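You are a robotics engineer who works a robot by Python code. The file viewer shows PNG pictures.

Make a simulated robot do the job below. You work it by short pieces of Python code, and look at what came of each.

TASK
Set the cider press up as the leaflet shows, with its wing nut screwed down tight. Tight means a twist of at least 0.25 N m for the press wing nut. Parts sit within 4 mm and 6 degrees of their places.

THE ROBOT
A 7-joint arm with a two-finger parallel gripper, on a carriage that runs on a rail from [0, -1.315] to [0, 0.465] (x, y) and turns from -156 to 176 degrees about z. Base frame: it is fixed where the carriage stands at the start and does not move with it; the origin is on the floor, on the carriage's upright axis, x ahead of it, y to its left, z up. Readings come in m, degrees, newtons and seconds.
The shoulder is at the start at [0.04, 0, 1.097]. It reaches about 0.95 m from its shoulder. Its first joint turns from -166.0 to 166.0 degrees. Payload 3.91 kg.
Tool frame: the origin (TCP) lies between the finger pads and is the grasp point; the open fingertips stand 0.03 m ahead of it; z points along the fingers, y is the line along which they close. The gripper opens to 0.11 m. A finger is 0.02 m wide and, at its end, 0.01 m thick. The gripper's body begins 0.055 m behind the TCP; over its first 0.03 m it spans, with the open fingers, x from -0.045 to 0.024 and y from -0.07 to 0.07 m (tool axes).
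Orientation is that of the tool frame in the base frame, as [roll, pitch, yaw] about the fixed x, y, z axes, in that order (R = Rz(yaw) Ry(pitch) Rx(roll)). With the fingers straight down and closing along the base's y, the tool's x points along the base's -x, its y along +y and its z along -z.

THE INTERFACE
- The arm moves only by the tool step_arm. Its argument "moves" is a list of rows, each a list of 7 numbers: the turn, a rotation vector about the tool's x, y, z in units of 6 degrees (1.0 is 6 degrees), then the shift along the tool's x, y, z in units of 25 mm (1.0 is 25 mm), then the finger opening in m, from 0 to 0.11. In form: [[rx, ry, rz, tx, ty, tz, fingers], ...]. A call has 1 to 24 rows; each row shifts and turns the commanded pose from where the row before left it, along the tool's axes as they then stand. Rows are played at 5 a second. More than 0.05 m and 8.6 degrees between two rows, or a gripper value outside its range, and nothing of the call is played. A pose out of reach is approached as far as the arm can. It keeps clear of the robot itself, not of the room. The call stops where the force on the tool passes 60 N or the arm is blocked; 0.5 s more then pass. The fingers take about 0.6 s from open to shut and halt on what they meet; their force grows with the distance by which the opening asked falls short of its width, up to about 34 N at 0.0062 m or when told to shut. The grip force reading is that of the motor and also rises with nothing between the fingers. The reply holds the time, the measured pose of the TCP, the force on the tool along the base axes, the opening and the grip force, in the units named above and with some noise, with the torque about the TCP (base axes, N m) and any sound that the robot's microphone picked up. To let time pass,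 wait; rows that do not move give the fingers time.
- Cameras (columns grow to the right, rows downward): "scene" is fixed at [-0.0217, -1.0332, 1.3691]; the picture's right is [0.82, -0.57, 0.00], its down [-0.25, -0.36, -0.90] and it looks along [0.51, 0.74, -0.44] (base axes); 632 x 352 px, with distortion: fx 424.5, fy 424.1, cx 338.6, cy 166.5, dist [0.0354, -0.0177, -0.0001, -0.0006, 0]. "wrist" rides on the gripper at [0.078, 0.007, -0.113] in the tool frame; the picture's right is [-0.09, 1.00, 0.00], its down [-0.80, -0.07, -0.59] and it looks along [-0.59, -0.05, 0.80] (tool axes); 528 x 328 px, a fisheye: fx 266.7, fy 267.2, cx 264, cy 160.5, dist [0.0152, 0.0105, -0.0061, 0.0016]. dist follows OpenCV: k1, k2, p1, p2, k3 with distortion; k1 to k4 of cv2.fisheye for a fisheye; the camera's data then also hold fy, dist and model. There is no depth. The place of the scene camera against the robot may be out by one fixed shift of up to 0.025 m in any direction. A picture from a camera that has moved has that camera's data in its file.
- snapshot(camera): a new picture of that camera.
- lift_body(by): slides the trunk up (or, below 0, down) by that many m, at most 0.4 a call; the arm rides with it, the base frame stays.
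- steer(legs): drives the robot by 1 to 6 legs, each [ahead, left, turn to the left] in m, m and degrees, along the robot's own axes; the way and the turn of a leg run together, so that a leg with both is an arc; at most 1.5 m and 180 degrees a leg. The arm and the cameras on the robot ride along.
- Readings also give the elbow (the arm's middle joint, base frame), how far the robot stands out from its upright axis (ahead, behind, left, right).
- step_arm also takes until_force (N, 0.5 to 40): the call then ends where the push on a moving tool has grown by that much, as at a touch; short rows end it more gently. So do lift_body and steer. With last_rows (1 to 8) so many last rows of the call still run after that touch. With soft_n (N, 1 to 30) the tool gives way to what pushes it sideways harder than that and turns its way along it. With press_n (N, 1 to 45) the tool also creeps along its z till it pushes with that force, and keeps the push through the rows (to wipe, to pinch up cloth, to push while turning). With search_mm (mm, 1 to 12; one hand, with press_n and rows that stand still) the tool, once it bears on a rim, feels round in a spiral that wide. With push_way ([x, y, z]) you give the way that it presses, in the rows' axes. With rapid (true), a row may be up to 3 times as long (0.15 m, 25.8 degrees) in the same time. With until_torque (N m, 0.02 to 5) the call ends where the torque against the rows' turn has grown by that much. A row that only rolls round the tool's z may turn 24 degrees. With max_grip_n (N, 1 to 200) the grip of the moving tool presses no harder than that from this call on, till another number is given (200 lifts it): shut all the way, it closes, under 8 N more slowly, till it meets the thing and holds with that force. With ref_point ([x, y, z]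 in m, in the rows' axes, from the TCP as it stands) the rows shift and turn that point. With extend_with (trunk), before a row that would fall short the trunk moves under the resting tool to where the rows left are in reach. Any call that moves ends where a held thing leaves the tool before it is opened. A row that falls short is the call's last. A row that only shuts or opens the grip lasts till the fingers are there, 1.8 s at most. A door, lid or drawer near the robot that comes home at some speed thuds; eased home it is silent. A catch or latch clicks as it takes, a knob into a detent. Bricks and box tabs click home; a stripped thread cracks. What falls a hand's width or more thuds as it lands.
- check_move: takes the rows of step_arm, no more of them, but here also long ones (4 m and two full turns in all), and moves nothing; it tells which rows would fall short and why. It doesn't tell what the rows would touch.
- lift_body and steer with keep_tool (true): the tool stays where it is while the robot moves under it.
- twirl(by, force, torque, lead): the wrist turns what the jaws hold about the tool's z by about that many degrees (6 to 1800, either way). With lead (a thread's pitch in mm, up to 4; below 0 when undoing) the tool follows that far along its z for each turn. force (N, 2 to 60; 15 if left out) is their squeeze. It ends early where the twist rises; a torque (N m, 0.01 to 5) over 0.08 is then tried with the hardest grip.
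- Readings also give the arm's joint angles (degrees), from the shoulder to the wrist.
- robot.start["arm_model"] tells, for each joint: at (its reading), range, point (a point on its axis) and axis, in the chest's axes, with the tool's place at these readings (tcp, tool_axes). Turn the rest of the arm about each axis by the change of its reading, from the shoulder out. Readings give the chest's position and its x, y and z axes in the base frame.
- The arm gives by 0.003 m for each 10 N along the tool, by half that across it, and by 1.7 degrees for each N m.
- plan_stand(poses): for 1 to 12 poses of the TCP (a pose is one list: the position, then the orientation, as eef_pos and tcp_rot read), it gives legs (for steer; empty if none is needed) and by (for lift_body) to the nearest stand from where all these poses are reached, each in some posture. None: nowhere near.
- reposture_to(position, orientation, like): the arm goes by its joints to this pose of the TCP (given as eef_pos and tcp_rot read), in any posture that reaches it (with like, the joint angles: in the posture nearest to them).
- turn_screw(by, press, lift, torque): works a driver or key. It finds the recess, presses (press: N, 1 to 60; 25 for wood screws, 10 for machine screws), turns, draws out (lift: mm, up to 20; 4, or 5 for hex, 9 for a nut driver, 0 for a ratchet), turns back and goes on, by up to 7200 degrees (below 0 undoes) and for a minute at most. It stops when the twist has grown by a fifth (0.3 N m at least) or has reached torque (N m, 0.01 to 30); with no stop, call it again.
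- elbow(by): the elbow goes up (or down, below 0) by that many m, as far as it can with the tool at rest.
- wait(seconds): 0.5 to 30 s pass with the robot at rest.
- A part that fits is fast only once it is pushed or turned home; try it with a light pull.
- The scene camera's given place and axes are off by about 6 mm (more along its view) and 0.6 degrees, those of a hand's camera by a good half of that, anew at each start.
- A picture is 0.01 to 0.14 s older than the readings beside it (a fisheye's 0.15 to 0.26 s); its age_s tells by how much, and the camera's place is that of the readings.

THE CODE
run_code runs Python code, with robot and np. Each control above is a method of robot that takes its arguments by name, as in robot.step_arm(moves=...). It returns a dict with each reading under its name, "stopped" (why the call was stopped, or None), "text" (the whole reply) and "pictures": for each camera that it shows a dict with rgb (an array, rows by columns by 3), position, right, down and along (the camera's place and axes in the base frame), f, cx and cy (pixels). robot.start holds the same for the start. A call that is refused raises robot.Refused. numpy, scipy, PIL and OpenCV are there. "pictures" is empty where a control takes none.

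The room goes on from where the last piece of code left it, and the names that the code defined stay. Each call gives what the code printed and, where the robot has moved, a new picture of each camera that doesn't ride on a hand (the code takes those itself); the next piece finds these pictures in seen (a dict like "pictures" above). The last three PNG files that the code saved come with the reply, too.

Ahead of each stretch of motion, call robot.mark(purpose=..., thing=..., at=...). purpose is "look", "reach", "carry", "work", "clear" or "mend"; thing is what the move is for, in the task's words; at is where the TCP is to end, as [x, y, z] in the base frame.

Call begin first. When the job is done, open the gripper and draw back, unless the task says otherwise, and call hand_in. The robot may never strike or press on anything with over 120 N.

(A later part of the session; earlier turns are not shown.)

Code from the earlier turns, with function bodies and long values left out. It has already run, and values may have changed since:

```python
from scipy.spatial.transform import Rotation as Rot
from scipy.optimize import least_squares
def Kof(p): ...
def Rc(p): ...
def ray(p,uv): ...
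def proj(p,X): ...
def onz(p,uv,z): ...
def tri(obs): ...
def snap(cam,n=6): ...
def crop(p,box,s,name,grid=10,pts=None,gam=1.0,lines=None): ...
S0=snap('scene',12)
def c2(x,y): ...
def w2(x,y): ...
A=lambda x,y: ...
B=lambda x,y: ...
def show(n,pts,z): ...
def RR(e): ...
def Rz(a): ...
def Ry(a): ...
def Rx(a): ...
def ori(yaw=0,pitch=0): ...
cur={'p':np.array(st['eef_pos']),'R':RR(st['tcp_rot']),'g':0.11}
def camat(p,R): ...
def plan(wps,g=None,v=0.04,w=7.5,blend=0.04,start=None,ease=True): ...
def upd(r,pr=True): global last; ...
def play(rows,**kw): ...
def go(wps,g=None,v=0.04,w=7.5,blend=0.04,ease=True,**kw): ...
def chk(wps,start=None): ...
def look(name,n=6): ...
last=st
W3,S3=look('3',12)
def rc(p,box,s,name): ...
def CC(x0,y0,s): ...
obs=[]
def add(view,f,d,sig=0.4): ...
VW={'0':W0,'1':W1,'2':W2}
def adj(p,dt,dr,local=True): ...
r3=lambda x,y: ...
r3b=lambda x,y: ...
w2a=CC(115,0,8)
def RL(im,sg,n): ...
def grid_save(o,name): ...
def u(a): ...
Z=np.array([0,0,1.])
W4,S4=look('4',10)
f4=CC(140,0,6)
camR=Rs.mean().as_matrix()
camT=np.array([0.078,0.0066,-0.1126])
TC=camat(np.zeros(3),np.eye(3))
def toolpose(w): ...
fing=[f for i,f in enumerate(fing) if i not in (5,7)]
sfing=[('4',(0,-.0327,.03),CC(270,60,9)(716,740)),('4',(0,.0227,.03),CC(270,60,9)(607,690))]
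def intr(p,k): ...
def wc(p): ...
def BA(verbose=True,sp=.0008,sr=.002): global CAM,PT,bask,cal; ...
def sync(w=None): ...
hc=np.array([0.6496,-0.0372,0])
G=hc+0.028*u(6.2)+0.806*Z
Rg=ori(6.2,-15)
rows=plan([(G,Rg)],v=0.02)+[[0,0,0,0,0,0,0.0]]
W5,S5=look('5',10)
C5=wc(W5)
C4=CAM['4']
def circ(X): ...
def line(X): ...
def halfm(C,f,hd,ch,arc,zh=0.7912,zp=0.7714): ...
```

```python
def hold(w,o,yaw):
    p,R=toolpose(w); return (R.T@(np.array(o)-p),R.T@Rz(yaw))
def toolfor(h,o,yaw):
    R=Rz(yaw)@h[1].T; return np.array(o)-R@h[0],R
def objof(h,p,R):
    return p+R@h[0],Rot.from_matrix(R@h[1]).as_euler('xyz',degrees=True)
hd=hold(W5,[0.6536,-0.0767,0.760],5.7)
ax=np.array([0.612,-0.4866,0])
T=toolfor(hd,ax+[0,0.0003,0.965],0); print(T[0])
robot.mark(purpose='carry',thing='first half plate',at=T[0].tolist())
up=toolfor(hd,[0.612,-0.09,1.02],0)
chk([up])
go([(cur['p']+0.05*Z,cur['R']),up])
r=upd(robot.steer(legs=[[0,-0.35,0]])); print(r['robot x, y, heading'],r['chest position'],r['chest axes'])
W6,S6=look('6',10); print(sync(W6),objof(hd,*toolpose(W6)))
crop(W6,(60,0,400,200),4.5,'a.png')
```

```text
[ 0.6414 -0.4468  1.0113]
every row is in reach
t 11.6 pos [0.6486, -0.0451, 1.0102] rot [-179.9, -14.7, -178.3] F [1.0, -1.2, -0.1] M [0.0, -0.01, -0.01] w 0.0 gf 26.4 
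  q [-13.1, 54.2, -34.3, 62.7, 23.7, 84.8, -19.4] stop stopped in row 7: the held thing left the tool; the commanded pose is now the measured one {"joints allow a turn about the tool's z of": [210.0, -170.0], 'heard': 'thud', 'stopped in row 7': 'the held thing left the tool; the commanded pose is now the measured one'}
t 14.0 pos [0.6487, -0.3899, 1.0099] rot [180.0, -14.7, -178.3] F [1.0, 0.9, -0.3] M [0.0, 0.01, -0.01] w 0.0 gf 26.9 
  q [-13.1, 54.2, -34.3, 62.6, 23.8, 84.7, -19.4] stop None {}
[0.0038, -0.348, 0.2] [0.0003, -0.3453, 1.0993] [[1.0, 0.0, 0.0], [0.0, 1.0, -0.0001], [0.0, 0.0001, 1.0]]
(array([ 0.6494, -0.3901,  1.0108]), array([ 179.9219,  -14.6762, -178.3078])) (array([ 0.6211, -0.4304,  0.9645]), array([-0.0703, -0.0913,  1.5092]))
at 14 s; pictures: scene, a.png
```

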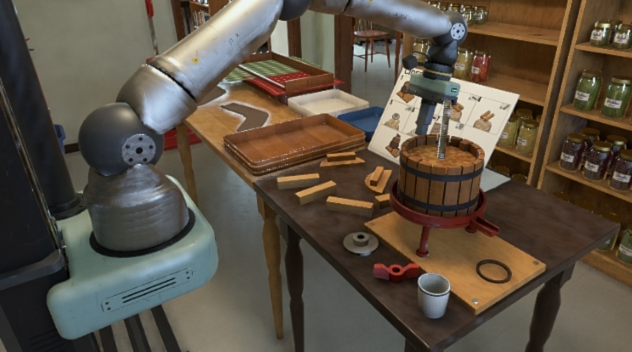

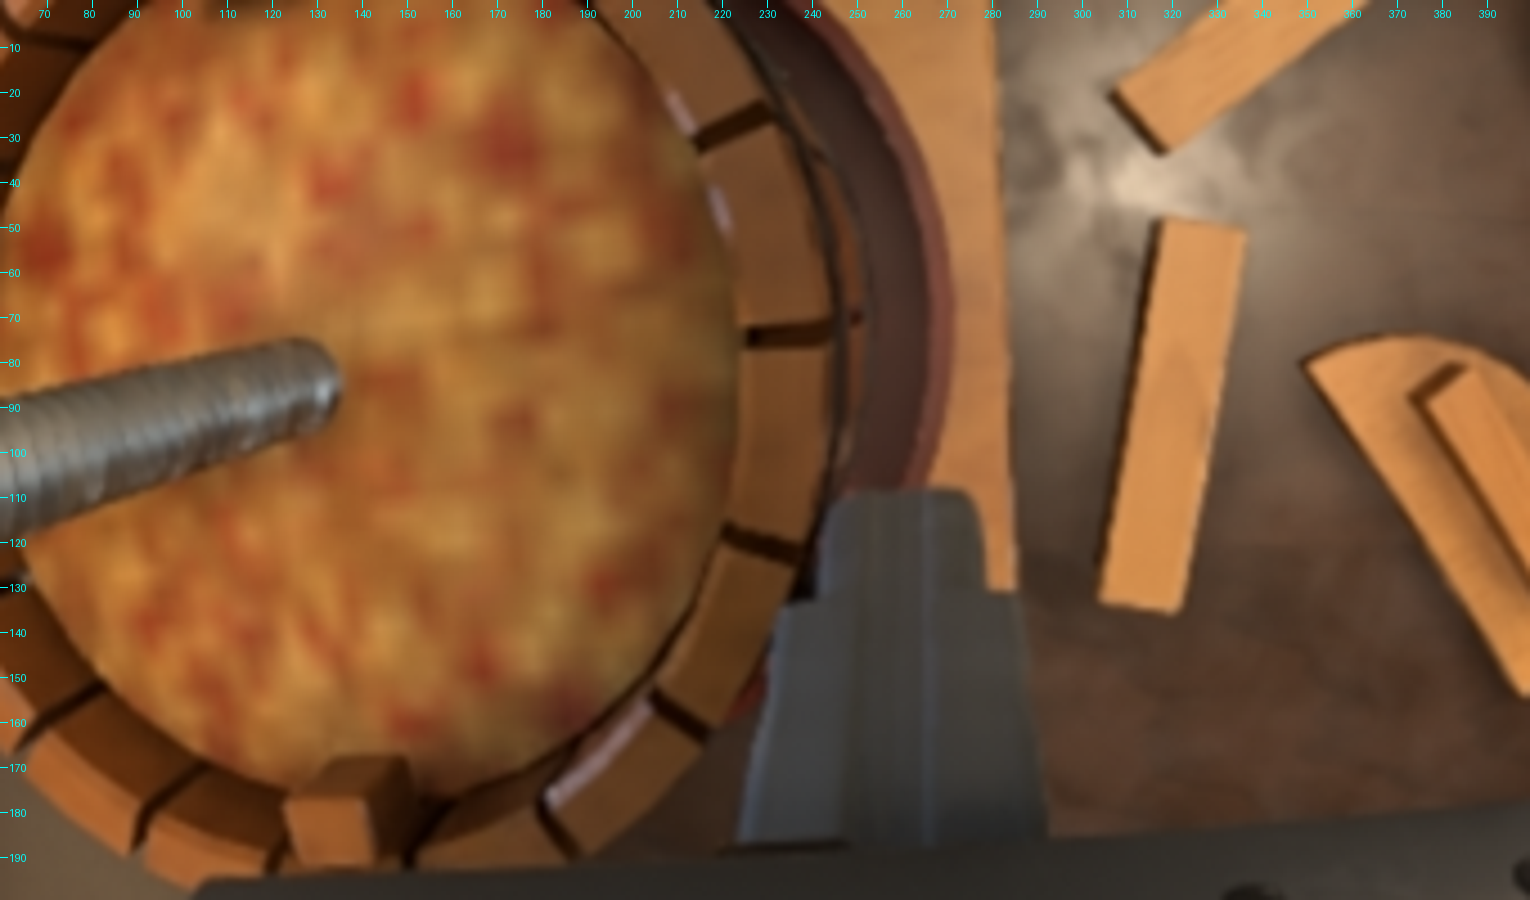

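```python
crop(S6,(265,135,415,225),9,'a.png')
crop(W6,(340,0,528,190),7,'b.png')
crop(S6,(380,20,500,190),7,'c.png')
```

```text
at 14 s; pictures: a.png, b.png, c.png
```

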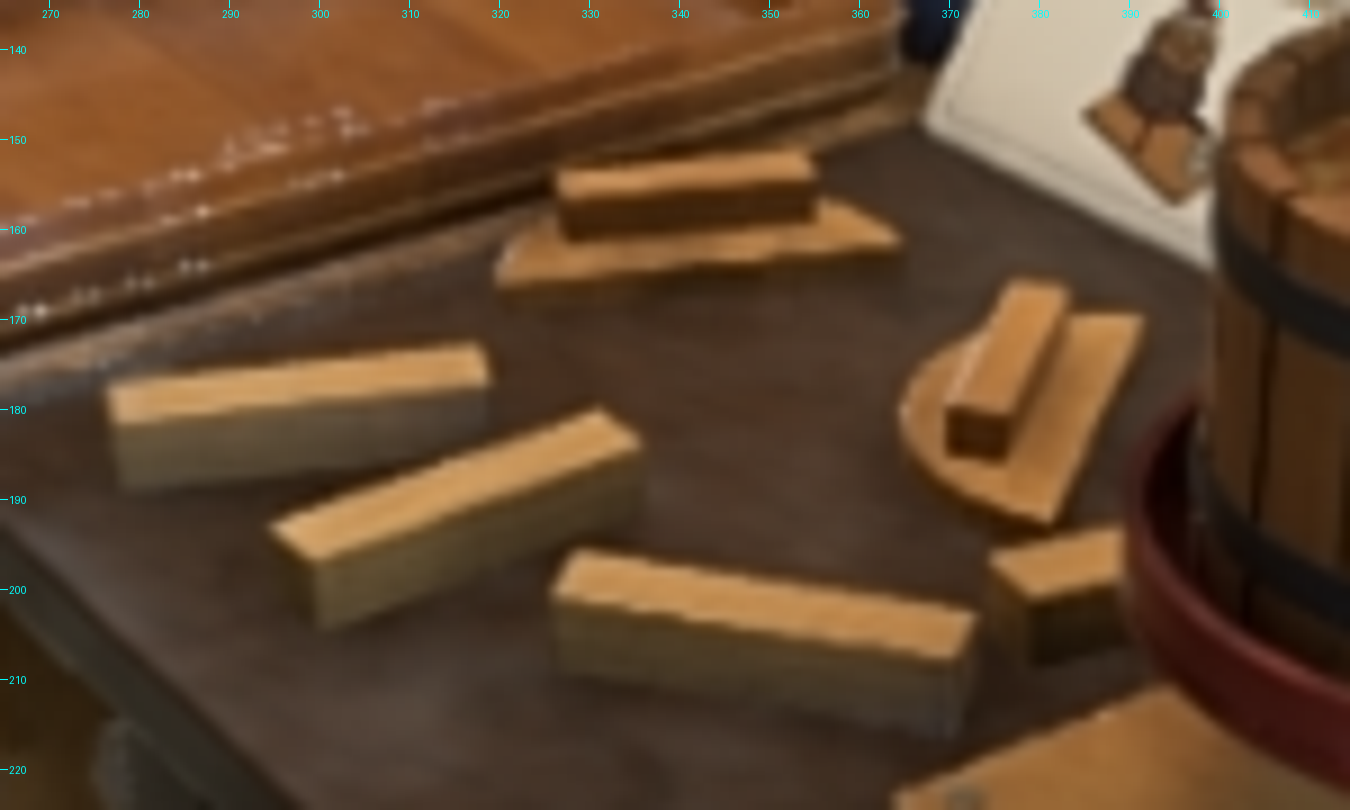

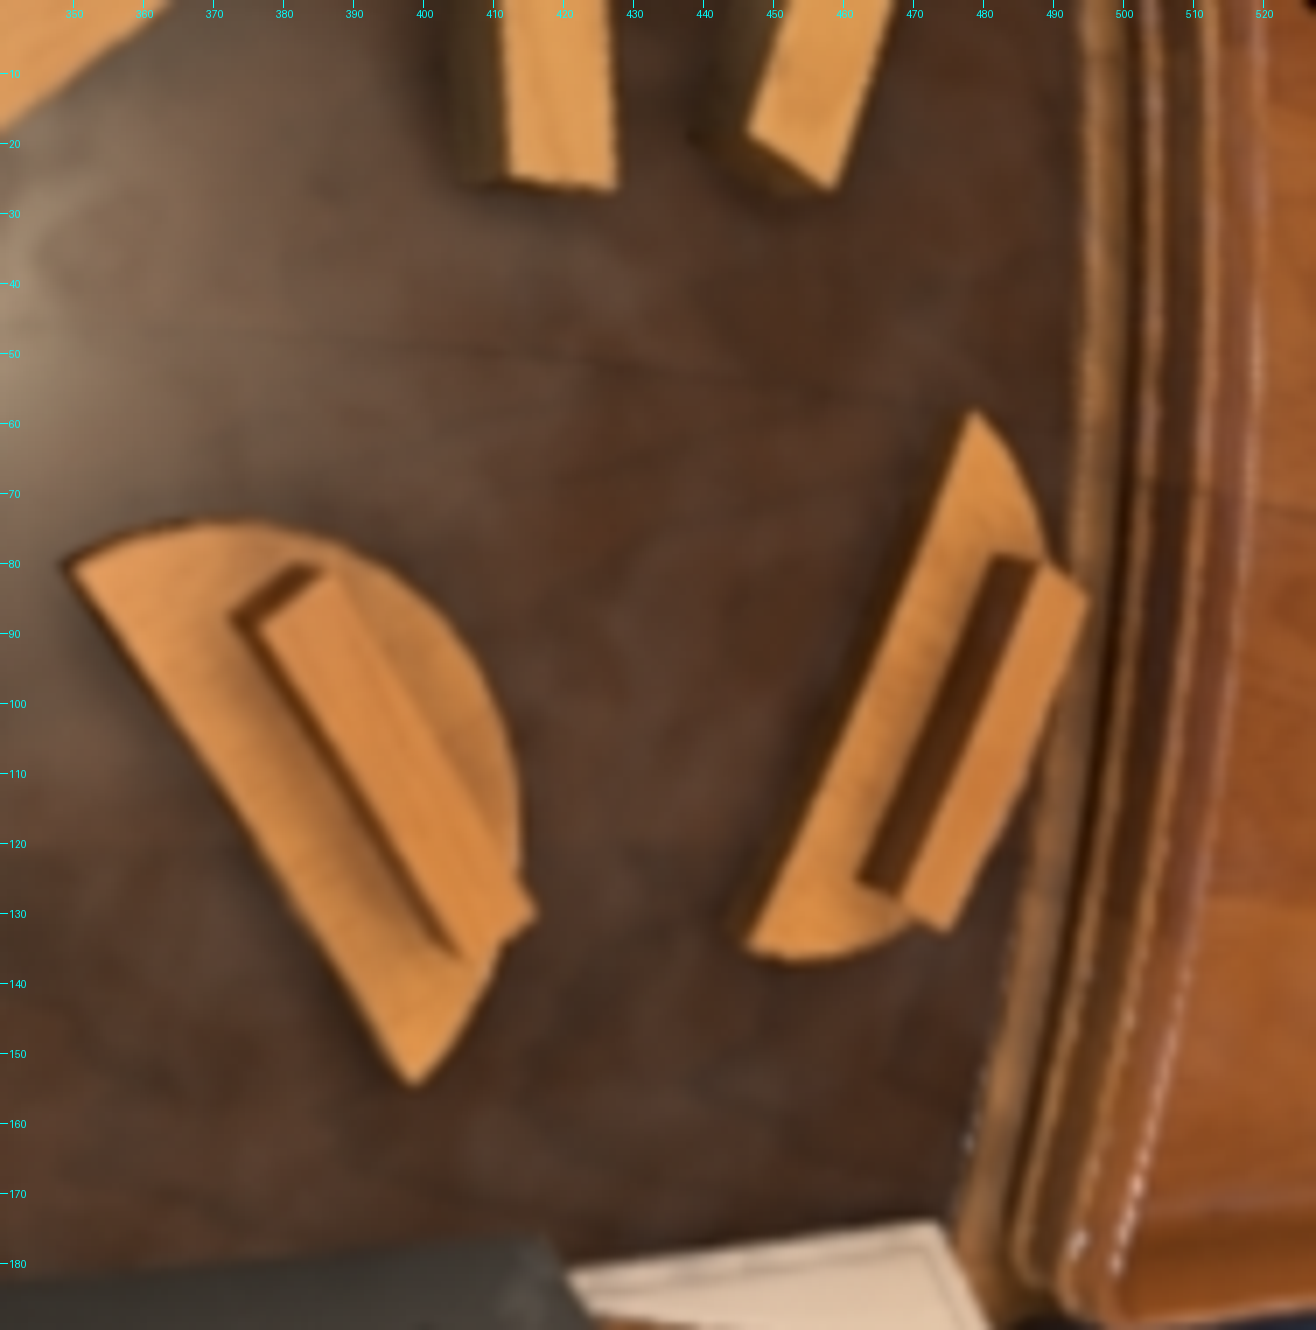

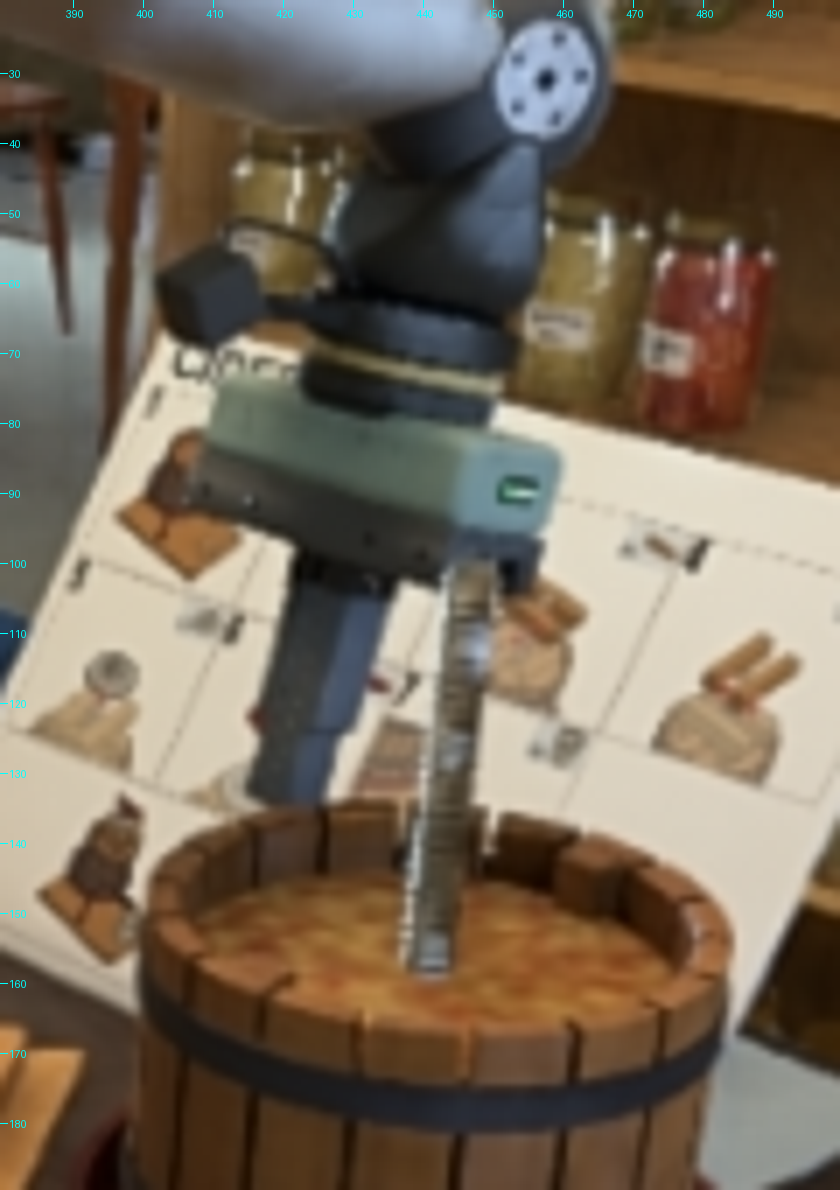

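```python
f6=CC(60,0,4.5); f6b=CC(340,0,7)
VW['6']=W6
add('6',f6,{'g110':(735,124),'g90':(789,333),'g70':(762,543),'g50':(681,715),'g30':(558,832),'m1':(413,100),'m2':(508,152),'m3':(40,255),'m4':(565,712),'b3c':(1113,90),'b3b':(1166,154),'b4d':(1161,217),'b4a':(1247,231),'b4c':(1098,602),'b4b':(1180,615)},0.6)
add('6',f6b,dict(b2c=(510,176),b2b=(619,192),b1c=(745,132),b1b=(835,193),h2e=(69,570),h2f=(413,1090),h2d=(260,630),h2a=(332,572),h2b=(540,913),h3e=(975,405),h3f=(744,949),h3d=(1042,561),h3a=(1090,597),h3b=(947,936),h3c=(898,903)),0.5)
add('S',B,dict(h3e=(492,288),h3f=(905,240),h3a=(554,172),h3b=(805,151),h3c=(819,177),h3d=(563,198)))
print({n:(proj(wc(W6),PT[n])-uv).round(1).tolist() for vv,n,uv,_ in obs if vv=='6' and n in PT})
BA()
```

```text
{'g110': [-2.7, 4.2], 'g90': [-3.3, 3.4], 'g70': [-1.6, 2.6], 'g50': [-1.2, 2.3], 'g30': [-0.3, 1.9], 'm1': [-0.8, 3.7], 'm2': [-2.1, 0.8], 'm3': [2.2, 2.1], 'm4': [-1.9, 0.5], 'b3c': [-1.2, 0.8], 'b3b': [0.1, 2.1], 'b4d': [-0.9, 0.6], 'b4a': [-0.6, 1.4], 'b4c': [-1.2, 1.9], 'b4b': [-0.9, 1.7], 'b2c': [-1.3, 1.6], 'b2b': [-0.8, 2.0], 'b1c': [-0.9, 1.4], 'b1b': [-0.9, 2.1], 'h2e': [-1.3, 1.8], 'h2f': [-1.4, 1.1], 'h2d': [-1.0, 0.7], 'h2a': [-1.8, 1.4], 'h2b': [-2.0, 0.9]}
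rms 0.5954191927322697 
scene [-0.0005  0.0164  0.0031 -0.006  -0.006   0.0044] 
wrist [ 0.0019  0.0018 -0.0018  0.0032  0.0016 -0.0044] sd [0.0004 0.0004 0.0009 0.003  0.0031 0.0021] 
intr [-0.0025 -0.0029  0.0094  0.0015 -0.0003  0.0013] 
basket [ 0.6109 -0.4858  0.9854  0.0806  0.0004] 0.024445261395742587 [0.0008 0.0007 0.001  0.0003 0.0026]
['0', '1', '2', '4', '3', '6']
[[ 0.0002  0.0005  0.0006 -0.0019  0.0004 -0.0007]
 [ 0.0007 -0.0005 -0.0004 -0.0004  0.0003 -0.0005]
 [-0.0007 -0.0001 -0.0007  0.0033 -0.0001 -0.001 ]
 [ 0.0004  0.0007 -0.0002 -0.001   0.0007 -0.0003]
 [-0.0002  0.0001 -0.0004  0.0002 -0.0009  0.001 ]
 [-0.0007  0.0006  0.0008 -0.0008 -0.0006  0.0008]]
fing [[0.0, -0.2], [-0.5, 0.4], [0.9, -1.0], [0.1, -0.2], [0.1, 0.1], [-0.1, -0.2]] [[0.7, -0.5], [0.9, -0.1]]
0 []
1 [('g50', [1.3, 0.2]), ('g150', [-0.5, 1.7]), ('LBR', [0.9, 0.8])]
2 [('g270', [-1.0, -0.4])]
4 []
3 []
6 [('g110', [-1.0, 0.5]), ('g90', [-1.5, 0.2]), ('m3', [1.0, -0.5])]
S [('g170', [1.2, -0.1])]
L2 [ 0.9325 -0.1103  0.9883]; L3 [ 0.9388 -0.2105  0.9886]; L4 [ 0.9424 -0.3113  0.9882]; L5 [ 0.8817 -0.014   0.9142]; L6 [ 0.8877 -0.1131  0.9139]; LBL [0.798  0.0009 0.7608]; LBR [ 0.8178 -0.4225  0.7619]; Lc [ 0.8344 -0.2959  0.8019]; Lcup [ 0.8369 -0.3485  0.8023]; Ln [ 0.8733 -0.1576  0.8818]; b1a [ 0.4308 -0.0495  0.7848]; b1b [ 0.5423 -0.0949  0.7849]; b1c [ 0.5321 -0.1202  0.7848]; b2b [ 0.55   -0.1538  0.7849]; b2c [ 0.5496 -0.1809  0.7848]; b3a [ 0.4964 -0.2232  0.7849]; b3b [ 0.5708 -0.3177  0.7848]; b3c [ 0.5507 -0.3333  0.7848]; b3d [ 0.4756 -0.2398  0.7848]; b4a [ 0.5931 -0.2943  0.7848]; b4b [ 0.7116 -0.3153  0.7848]; b4c [ 0.7066 -0.3417  0.7848]; b4d [ 0.5885 -0.3203  0.7848]; c1 [ 0.5018 -0.3661  0.7757]; c2 [ 0.502  -0.6989  0.7758]; c4 [ 0.7194 -0.3651  0.7758]; cup [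 0.4501 -0.6409  0.8186]; h1a [ 0.6042 -0.0325  0.7923]; h1b [ 0.6923 -0.0224  0.7924]; h1c [ 0.6942 -0.042   0.7924]; h1d [ 0.6057 -0.0514  0.7922]; h1e [ 0.5787 -0.0758  0.7726]; h1f [ 0.7237 -0.06    0.7726]; h2a [ 0.6325 -0.2249  0.7923]; h2b [ 0.7022 -0.1699  0.7923]; h2d [ 0.6438 -0.2394  0.7923]; h2e [ 0.6353 -0.2737  0.7726]; h2f [ 0.7494 -0.1853  0.7726]; h3a [ 0.6246 -0.0123  0.7923]; h3b [ 0.7079 -0.0473  0.7923]; h3c [ 0.7    -0.066   0.7923]; h3d [ 0.6174 -0.0306  0.7923]; h3e [ 0.583  -0.0385  0.7725]; h3f [ 0.7169 -0.0956  0.7726]; m1 [ 0.5696 -0.4618  0.9664]; m2 [ 0.5797 -0.4473  0.9658]; m3 [ 0.5793 -0.5371  0.9661]; m4 [ 0.6681 -0.4485  0.9666]; nut [ 0.45   -0.5409  0.7808]; ring [ 0.6107 -0.6535  0.7786]; s1 [ 0.516  -0.3807  0.7774]; s2 [ 0.516  -0.6853  0.7775]; s4 [ 0.7058 -0.3809  0.7774]; top [ 0.6112 -0.4857  1.0909]; wh [ 0.4591 -0.4114  0.7813]
at 14 s; pictures: none, as the robot has not moved
```

```python
class Stop(Exception): pass
def play(rows,ok=False,**kw):
    n=int(np.ceil(len(rows)/24)); 
    for ch in np.array_split(np.arange(len(rows)),n):
        r=robot.step_arm(moves=[rows[i] for i in ch],**kw); cur['g']=rows[ch[-1]][6]
        if r['stopped']: break
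    upd(r)
    if r['stopped'] and not ok: raise Stop(r['stopped'])
    return r
hc=np.array([0.6625,-0.039,0]); yw=156.9
G=hc+0.0143*u(yw)+0.8058*Z; Rg=ori(yw,-25)
wps=[(cur['p']+[0,0.04,0.015],ori(15,-15)),(G+0.06*Z,Rg)]
chk(wps+[(G,Rg)])
robot.mark(purpose='mend',thing='first half plate',at=G.tolist())
go(wps,g=0.045,w=8.3)
W7,S7=look('7',10); print(sync(W7))
crop(W7,(140,0,400,200),6,'a.png')
```

```text
every row is in reach
t 18.4 pos [0.6511, -0.0363, 0.8662] rot [179.8, -25.2, -23.2] F [0.2, -0.9, 0.7] M [-0.01, -0.03, 0.02] w 0.0446 gf 0.0 
  q [-39.5, 58.6, -10.8, 74.5, -21.1, 35.6, -106.0] stop None {"joints allow a turn about the tool's z of": [330.0, -80.0]}
(array([ 0.6517, -0.0361,  0.8669]), array([179.7001, -25.246 , -22.9826]))
at 18 s; pictures: scene, a.png
```

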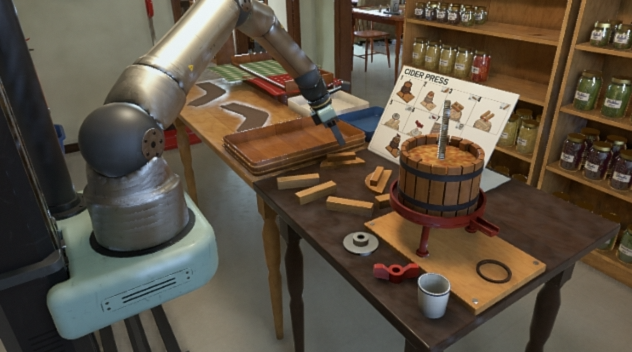

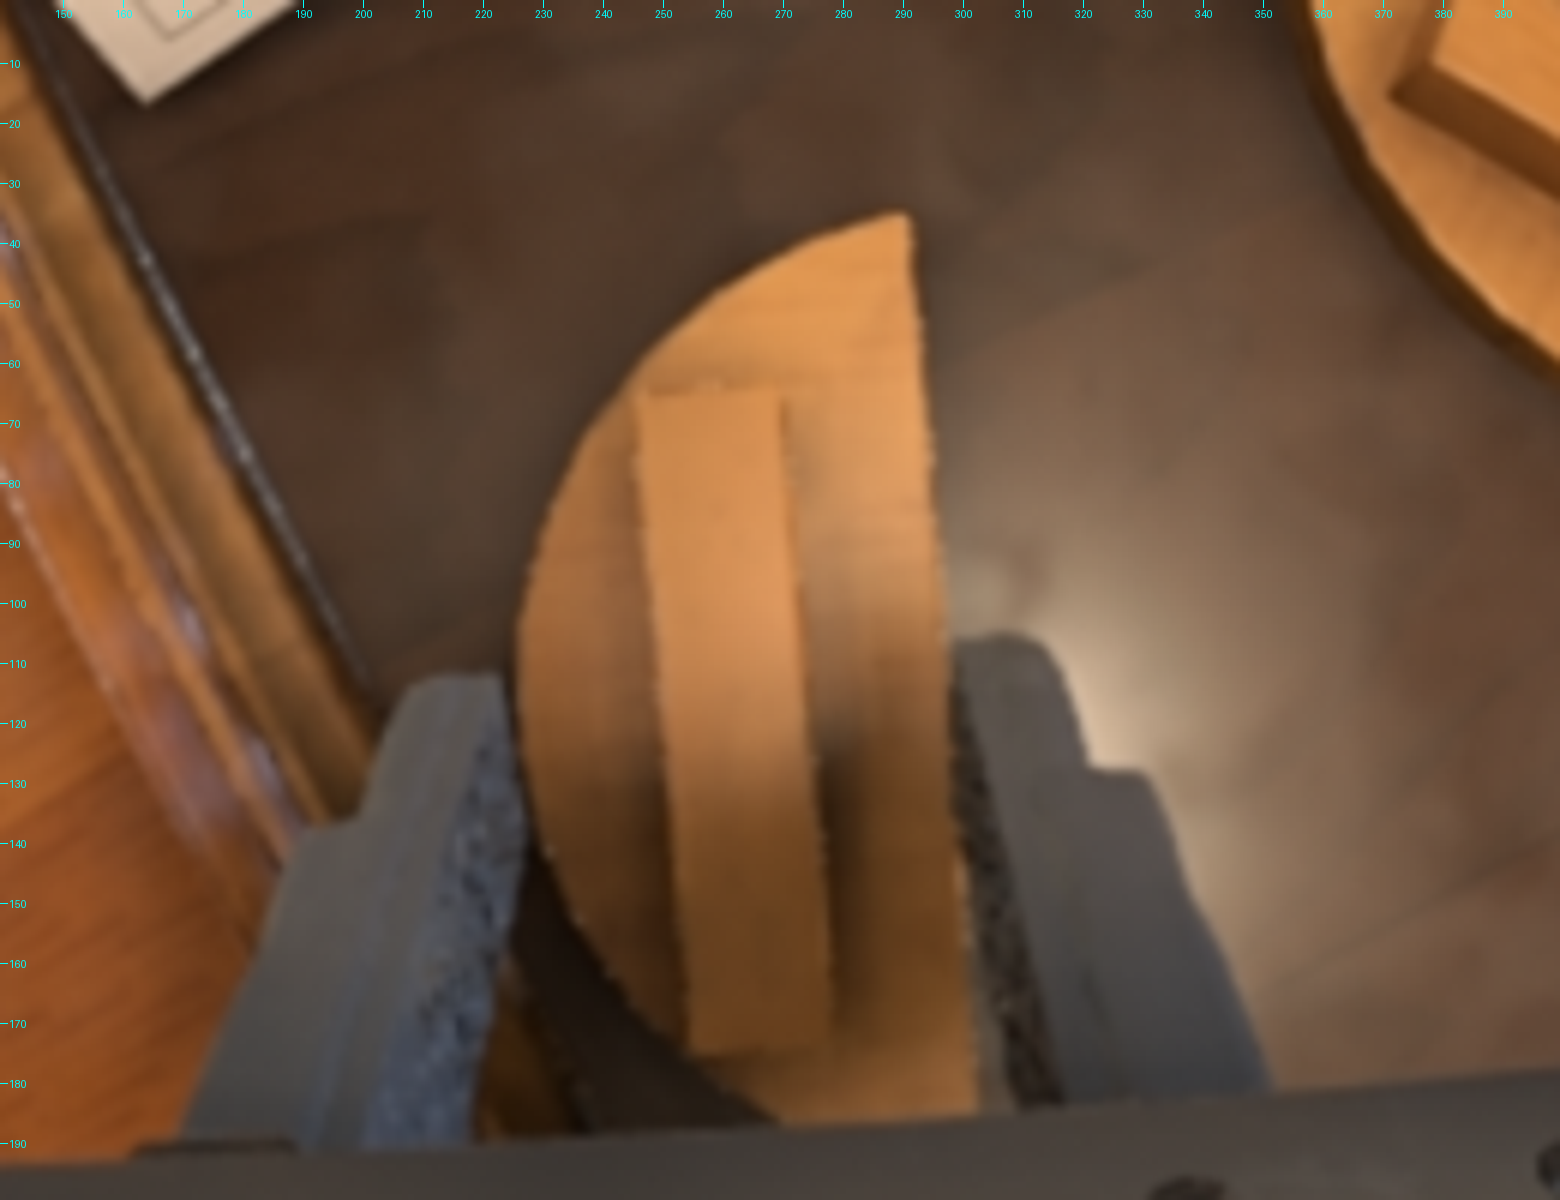

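```python
VW['7']=W7
add('7',f4,dict(h3f=(910,210),h3b=(638,397),h3c=(783,388),h3a=(689,1057),h3d=(834,1043),LBL=(146,105),h2c=(1432,66)),0.6)
print({n:(proj(wc(W7),PT[n])-uv).round(1).tolist() for vv,n,uv,_ in obs if vv=='7' and n in PT})
BA(False); print({n:PT[n] for n in PT if n[:2] in('h3','to')})
zh,zp=PT['h3a'][2],PT['h3e'][2]
Hh,c,d=halfm(wc(W7),f4,[(638,397),(783,388),(834,1043),(689,1057)],[(911,225),(922,380),(936,520),(948,640),(970,950),(980,1100)],[(900,212),(800,245),(700,307),(590,430),(535,560),(517,680),(550,850),(620,1000),(780,1122)],zh,zp)
```

```text
{'h3f': [0.5, 3.3], 'h3b': [-1.3, 2.1], 'h3c': [0.3, 1.5], 'h3a': [-0.1, 3.4], 'h3d': [-0.4, 3.5], 'LBL': [-0.8, 3.6]}
rms 0.6366958570459392 
scene [-0.001   0.0168  0.0034 -0.006  -0.0049  0.003 ] 
wrist [ 0.0019  0.0017 -0.0021  0.0024  0.0016 -0.0046] sd [0.0004 0.0004 0.0009 0.003  0.003  0.002 ] 
intr [-0.0009 -0.002   0.008   0.0018 -0.0004  0.0014] 
basket [ 0.6112 -0.486   0.9854  0.0806  0.0005] 0.02724115638881209 [0.0007 0.0007 0.001  0.0003 0.0025]
['0', '1', '2', '4', '3', '6', '7']
[[ 0.0002  0.0004  0.0006 -0.0016  0.0004 -0.0006]
 [ 0.0007 -0.0006 -0.0005 -0.0002  0.0002 -0.0004]
 [-0.0007 -0.0001 -0.0007  0.0035 -0.0002 -0.001 ]
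 [ 0.0002  0.0011 -0.     -0.0016  0.0004 -0.0004]
 [-0.0002  0.0001 -0.0004  0.0003 -0.0009  0.001 ]
 [-0.0007  0.0008  0.0009 -0.0012 -0.0009  0.0009]
 [-0.      0.0007 -0.0002 -0.0011  0.0004 -0.0003]]
fing [[0.1, -0.3], [-0.5, 0.2], [1.0, -1.1], [0.1, -0.3], [0.1, -0.1], [-0.1, -0.3]] [[0.4, -0.6], [0.6, -0.2]]
0 []
1 [('g50', [1.3, 0.2]), ('g150', [-0.5, 1.7]), ('LBR', [0.9, 0.8])]
2 [('g270', [-1.0, -0.4])]
4 []
3 []
6 [('g110', [-1.1, 0.6]), ('g90', [-1.5, 0.2]), ('m3', [1.0, -0.5])]
7 []
S [('h2c', [-5.8, -0.5]), ('g170', [1.2, -0.2])]
{'h3a': array([ 0.6258, -0.0131,  0.7918]), 'h3b': array([ 0.7083, -0.0483,  0.7918]), 'h3c': array([ 0.7005, -0.066 ,  0.7918]), 'h3d': array([ 0.6185, -0.0317,  0.7918]), 'h3e': array([ 0.5839, -0.0392,  0.7722]), 'h3f': array([ 0.7185, -0.096 ,  0.7722]), 'top': array([ 0.6114, -0.4859,  1.0908])}
handle c [ 0.6641 -0.0402  0.7918] [np.float64(0.0894), np.float64(0.0192), np.float64(0.0883), np.float64(0.02)] ang -22.233180771861466 circle [ 0.6488 -0.0779  0.0732] 0.0009626602587761712 chord off 0.010012122376458965 handle from chord 0.03066294358786076 along -8.37741808396919e-05 sag 0.06323409006638468
at 18 s; pictures: none, as the robot has not moved
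```

```python
obs[:]=[o for o in obs if not (o[0]=='7' and o[1]=='h2c')]
hc=np.array([0.6640,-0.0401,0]); yw=157.5
G=hc+0.0143*u(yw)+0.8056*Z; Rg=ori(yw,-25)
robot.mark(purpose='mend',thing='first half plate',at=G.tolist())
go([(G,Rg)],v=0.02)
assert last['contact_force'][2]<4
play([[0,0,0,0,0,0,0.0]])
W8,S8=look('8',8); print(G,sync(W8))
robot.mark(purpose='carry',thing='first half plate',at=[0.626,-0.526,1.01])
go([(cur['p']+0.02*Z,cur['R'])],v=0.012)
W9,S9=look('9',8); print(sync(W9))
crop(W8,(140,0,400,200),6,'a.png'); crop(W9,(140,0,400,200),6,'b.png'); crop(S9,(290,90,390,190),9,'c.png')
```

```text
t 19.7 pos [0.6487, -0.0319, 0.8044] rot [-180.0, -25.0, -22.5] F [0.1, -0.9, 5.1] M [-0.04, 0.03, 0.0] w 0.0447 gf 0.7 
  q [-39.5, 65.1, -10.8, 72.3, -22.0, 31.5, -103.8] stop None {"joints allow a turn about the tool's z of": [330.0, -90.0]}
Traceback (most recent call last):
  File "code22", line 7, in <module>
    assert last['contact_force'][2]<4
           ^^^^^^^^^^^^^^^^^^^^^^^^^^
AssertionError
at 20 s; pictures: scene
```

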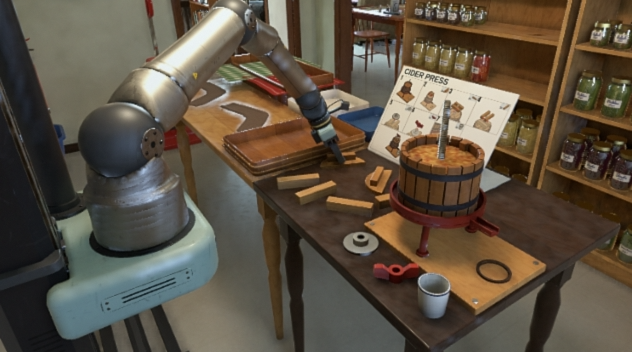

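```python
print(sync())
def play(rows,ok=False,**kw):
    n=int(np.ceil(len(rows)/24)); p,R=cur['p'].copy(),cur['R'].copy()
    for ch in np.array_split(np.arange(len(rows)),n):
        r=robot.step_arm(moves=[rows[i] for i in ch],**kw); cur['g']=rows[ch[-1]][6]
        if r['stopped']: break
    upd(r)
    if r['stopped'] or any(k in kw for k in('soft_n','press_n')):
        if r['stopped'] and not ok: raise Stop(r['stopped'])
    else:
        for w in rows: p=p+R@np.array(w[3:6])*.025; R=R@Rot.from_rotvec(np.radians(np.array(w[:3])*6)).as_matrix()
        print('  err mm',((cur['p']-p)*1000).round(1)); cur['p'],cur['R']=p,R
    return r
G[2]=0.807
go([(G,Rg)],ease=False)
play([[0,0,0,0,0,0,0.0]])
W8,S8=look('8',8); print(G,toolpose(W8)[0])
robot.mark(purpose='carry',thing='first half plate',at=[0.626,-0.526,1.01])
go([(cur['p']+0.02*Z,cur['R'])],v=0.012)
W9,S9=look('9',8); print(toolpose(W9)[0])
crop(W8,(140,0,400,200),6,'a.png'); crop(W9,(140,0,400,200),6,'b.png'); crop(S9,(290,90,390,190),9,'c.png')
```

```text
(array([ 0.6518, -0.0344,  0.8062]), array([-179.9768,  -25.0355,  -22.4846]))
t 20.2 pos [0.6507, -0.0348, 0.8059] rot [-179.9, -24.8, -22.5] F [-0.3, 0.3, 1.3] M [-0.02, -0.02, 0.01] w 0.0447 gf 0.1 
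  q [-39.3, 64.9, -10.7, 72.5, -22.0, 31.4, -103.9] stop None {"joints allow a turn about the tool's z of": [330.0, -90.0]}
  err mm [-0.1 -0.2 -1.1]
t 20.8 pos [0.6508, -0.035, 0.8059] rot [-179.9, -24.7, -22.5] F [0.4, 0.1, 0.0] M [-0.02, 0.09, -0.01] w 0.0193 gf 34.2 
  q [-39.2, 64.9, -10.7, 72.4, -22.0, 31.5, -104.0] stop None {'mean force': [0.17, 0.22, 0.67], "joints allow a turn about the tool's z of": [330.0, -90.0]}
  err mm [ 0.  -0.4 -1.1]
[ 0.6508 -0.0346  0.807 ] [ 0.6518 -0.0355  0.8051]
t 21.7 pos [0.649, -0.0346, 0.8264] rot [-179.9, -24.8, -22.4] F [0.2, 0.3, -0.5] M [0.04, 0.02, 0.03] w 0.0192 gf 34.2 
  q [-39.2, 62.5, -10.3, 73.6, -22.2, 32.6, -104.5] stop None {"joints allow a turn about the tool's z of": [330.0, -90.0]}
  err mm [-1.8  0.  -0.6]
[ 0.6508 -0.0353  0.8265]
at 22 s; pictures: scene, a.png, b.png, c.png
```

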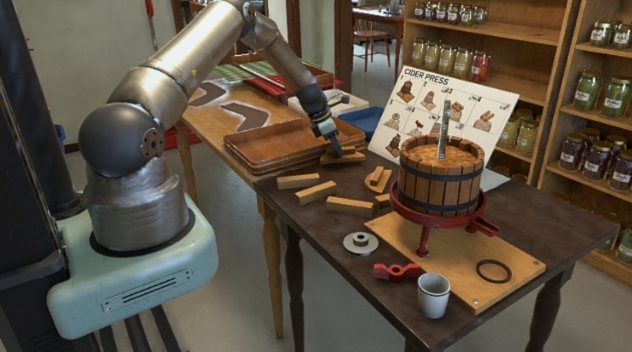

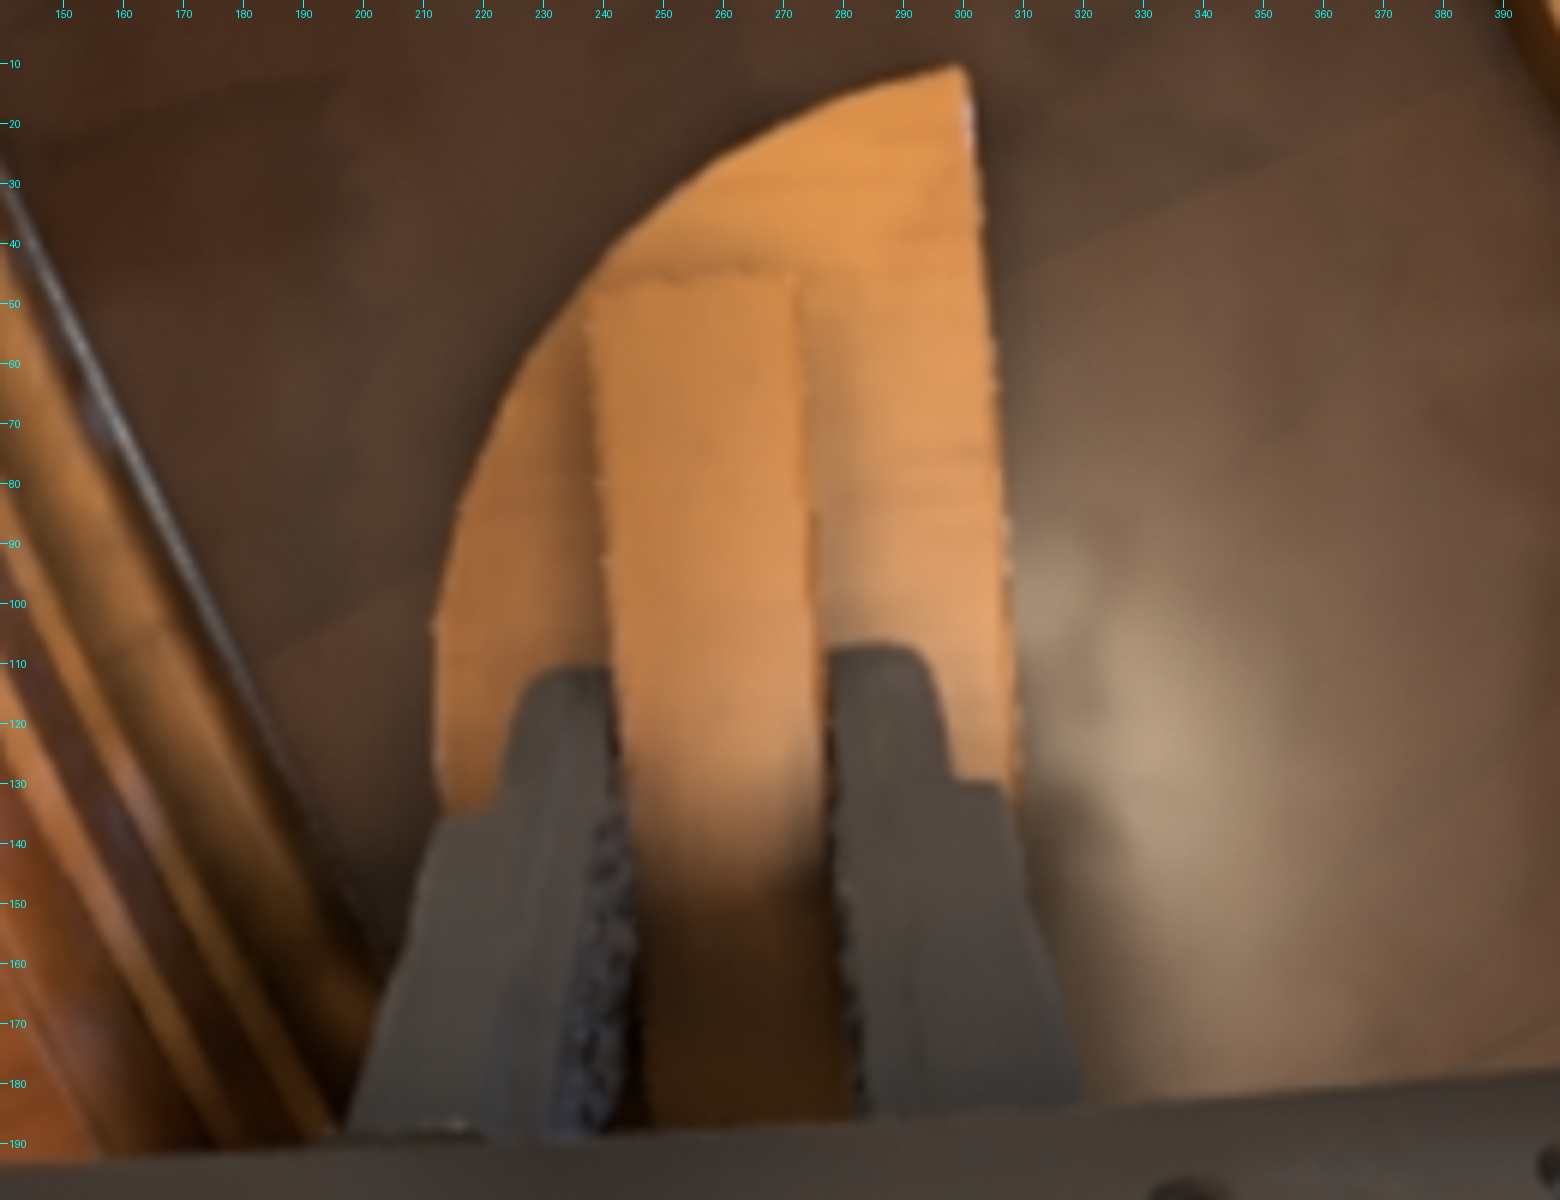

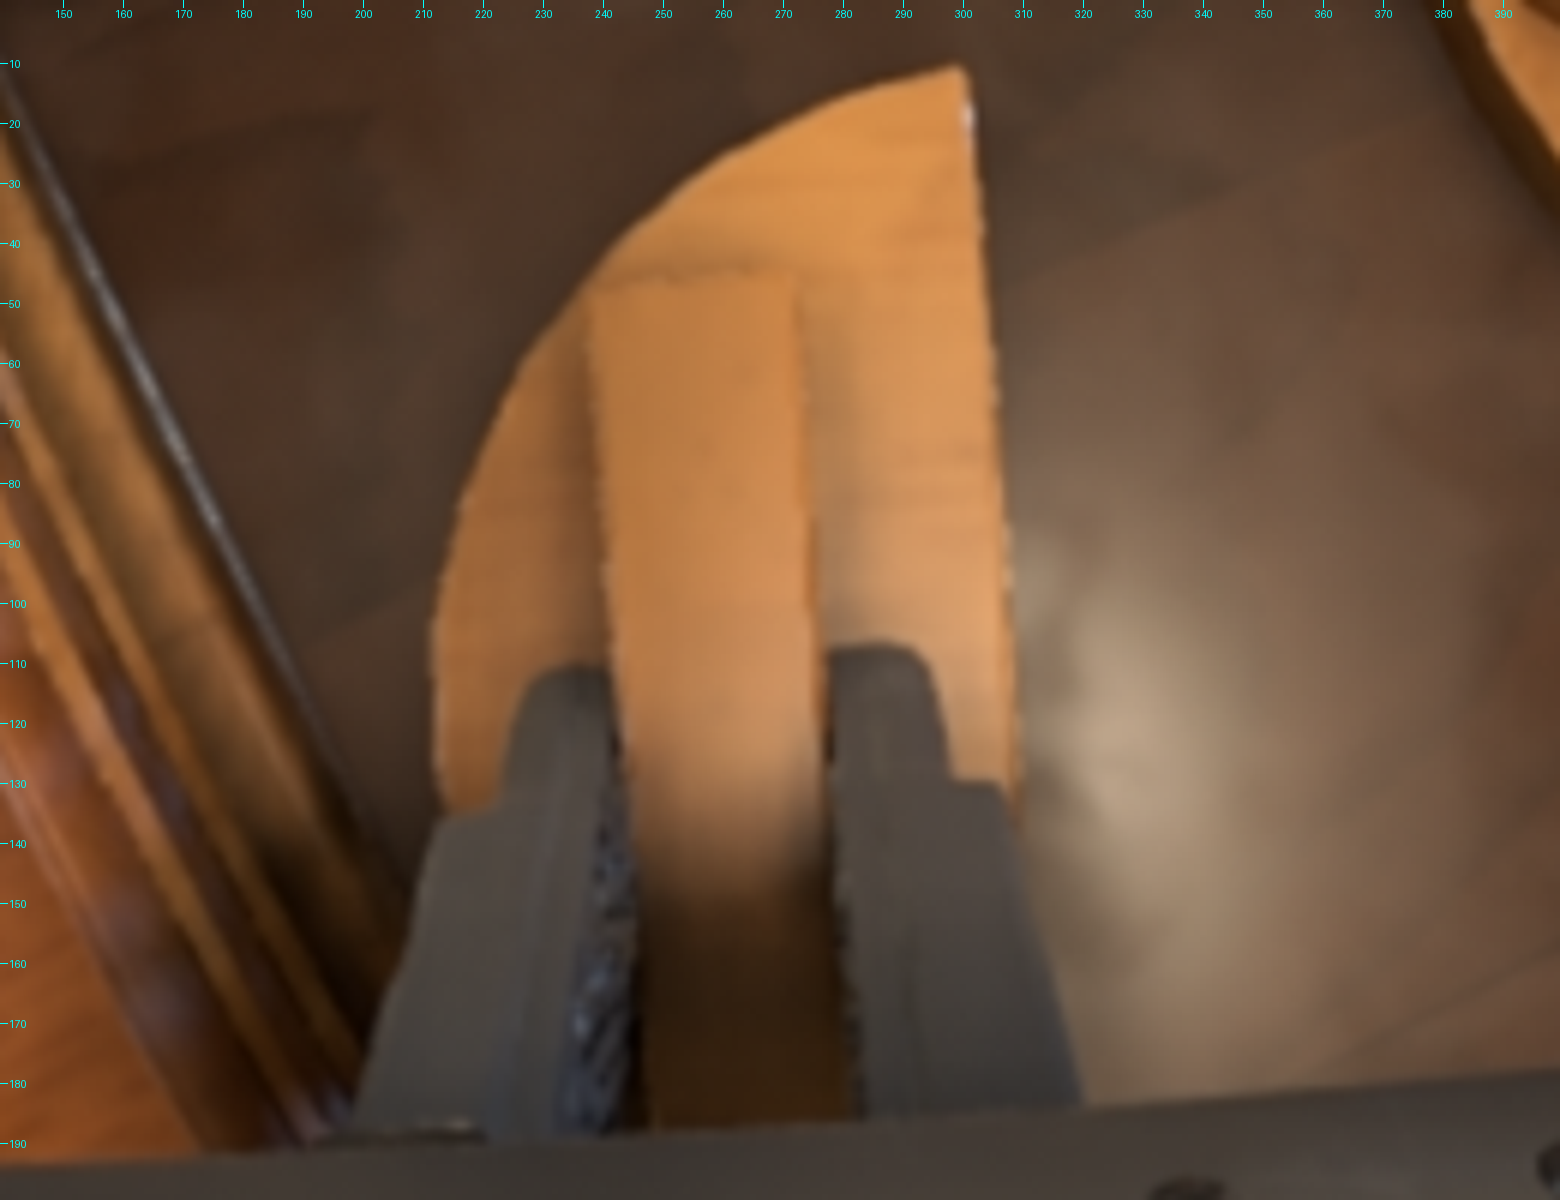

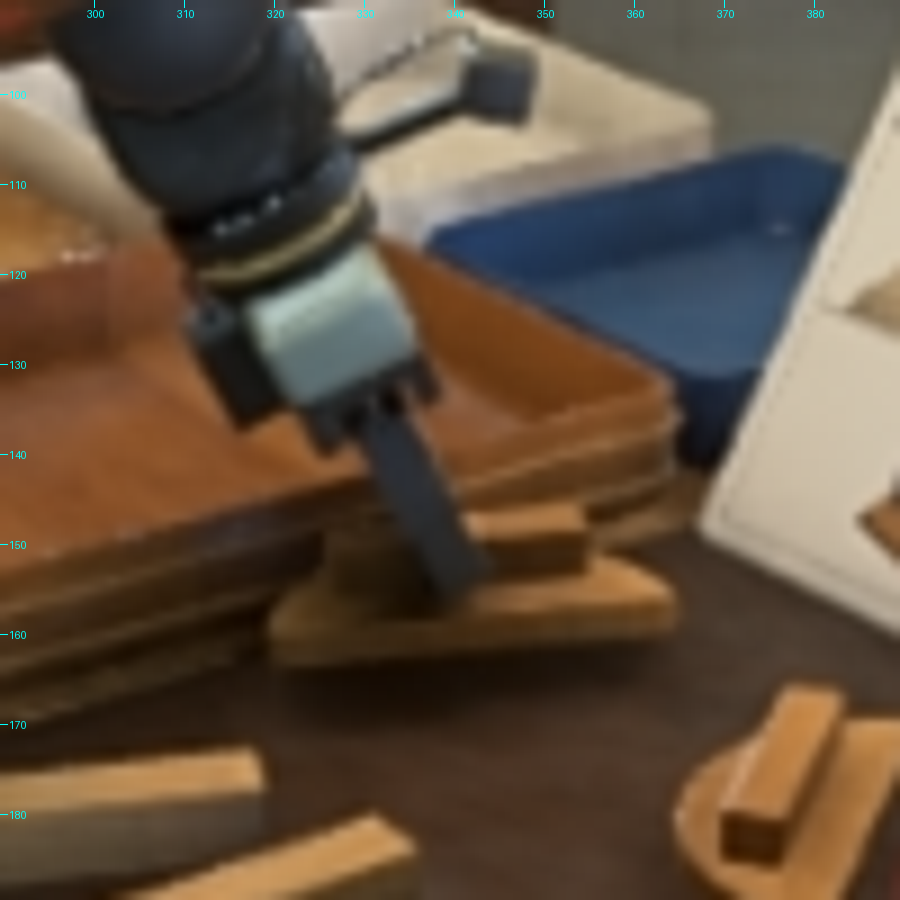

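```python
RP,CH=0.0724,0.009
def halfpose(C,f,ch,arc,zp,yaw0):
    Ch=onz(C,[f(*p) for p in ch],zp)[:,:2]; Ar=onz(C,[f(*p) for p in arc],zp)[:,:2]
    def r(x):
        n=u(x[2]+90)[:2]; return np.r_[(Ch-x[:2])@n-CH,np.linalg.norm(Ar-x[:2],axis=1)-RP]*1000
    s=least_squares(r,[*Ch.mean(0),yaw0]); print(s.x,s.fun.round(1)); return s.x
tp,tR=toolpose(W8); zp=tp[2]-0.0335
x=halfpose(wc(W8),f4,[(968,80),(982,220),(996,380),(1008,540),(1020,740)],[(955,66),(840,98),(720,160),(610,255),(525,365),(458,515),(433,640),(437,790)],zp,-22.5)
hd=hold(W8,[x[0],x[1],zp-0.011],x[2]); print(Rz(-x[2])@(tp-[x[0],x[1],zp-.011]))
ax=np.array([0.6113,-0.4859,0])
T=toolfor(hd,ax+[0,-0.0003,0.966],-180); print(T[0])
wps=[([0.635,-0.07,0.93],ori(140,-25)),([0.49,-0.36,1.085],ori(65,-25)),([0.50,-0.56,1.088],ori(15,-25)),(T[0]+[0,-0.02,0.075],T[1]),(T[0]+[0,-0.003,0.032],T[1])]
chk(wps+[T])
def trace(rows):
    p,R=cur['p'].copy(),cur['R'].copy(); out=[]
    for w in rows:
        for k in range(1,5):
            out.append((p+R@np.array(w[3:6])*.025*k/4,R@Rot.from_rotvec(np.radians(np.array(w[:3])*6*k/4)).as_matrix()))
        p,R=out[-1]
    return out
def boxpts(lo,hi,s=0.004):
    g=np.meshgrid(*[np.linspace(a,b,max(2,int((b-a)/s)+1)) for a,b in zip(lo,hi)]); return np.c_[[x.ravel() for x in g]].T
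BODY=np.r_[boxpts((-.045,-.07,-.085),(.024,.07,-.055)),boxpts((-.05,-.075,-.15),(.032,.075,-.085),.006),boxpts((.055,-.02,-.15),(.105,.03,-.098),.006)]
def fingers(w): return np.r_[boxpts((-.01,w/2,.005),(.01,w/2+.01,.03),.002),boxpts((-.01,-w/2-.01,.005),(.01,-w/2,.03),.002),boxpts((-.011,w/2,-.055),(.011,w/2+.015,.005),.003),boxpts((-.011,-w/2-.015,-.055),(.011,-w/2,.005),.003)]
def dsp(X):
    r=np.linalg.norm(X[:,:2]-ax[:2],axis=1)-.007; dz=X[:,2]-1.091
    return np.where(dz>0,np.hypot(np.maximum(r,0),dz),r).min()
def dbk(X):
    r=np.linalg.norm(X[:,:2]-ax[:2],axis=1); 
    return min(np.hypot(np.maximum(r-.088,0),np.maximum(X[:,2]-.986,0)).min(),np.hypot(np.maximum(r-.106,0),np.maximum(X[:,2]-.90,0)).min())
def clear(rows,w,h=None,OP=None):
    F=fingers(w); o=[]
    for p,R in trace(rows):
        a=[dsp(p+BODY@R.T),dsp(p+F@R.T),dbk(p+BODY@R.T),dbk(p+F@R.T)]
        if h is not None: X=p+R@h[0]+OP@(R@h[1]).T; a+=[dsp(X),dbk(X)]
        o.append(a)
    o=np.array(o); print('rows',len(rows),'clear mm body/fing-spindle, body/fing-basket, obj',(o.min(0)*1000).round(1),o.argmin(0)//4)
HP=boxpts((-.073,CH,0),(.073,.073,.011),.002); HP=HP[np.linalg.norm(HP[:,:2],axis=1)<RP]
rows=plan(wps,v=0.038,w=7.8); clear(rows,.02,hd,HP)
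```

```text
[  0.6487  -0.0773 -22.4751] [-0.  -0.   0.   0.   0.1  0.2  0.1  0.  -0.3 -0.2 -0.1  0.1  0.1]
[-0.0132  0.0398  0.0445]
[ 0.6245 -0.526   1.0105]
every row is in reach
rows 25 clear mm body/fing-spindle, body/fing-basket, obj [13.8 11.2 87.5 25.1  5.3 12. ] [24 24 24 24 24 24]
at 22 s; pictures: scene
```

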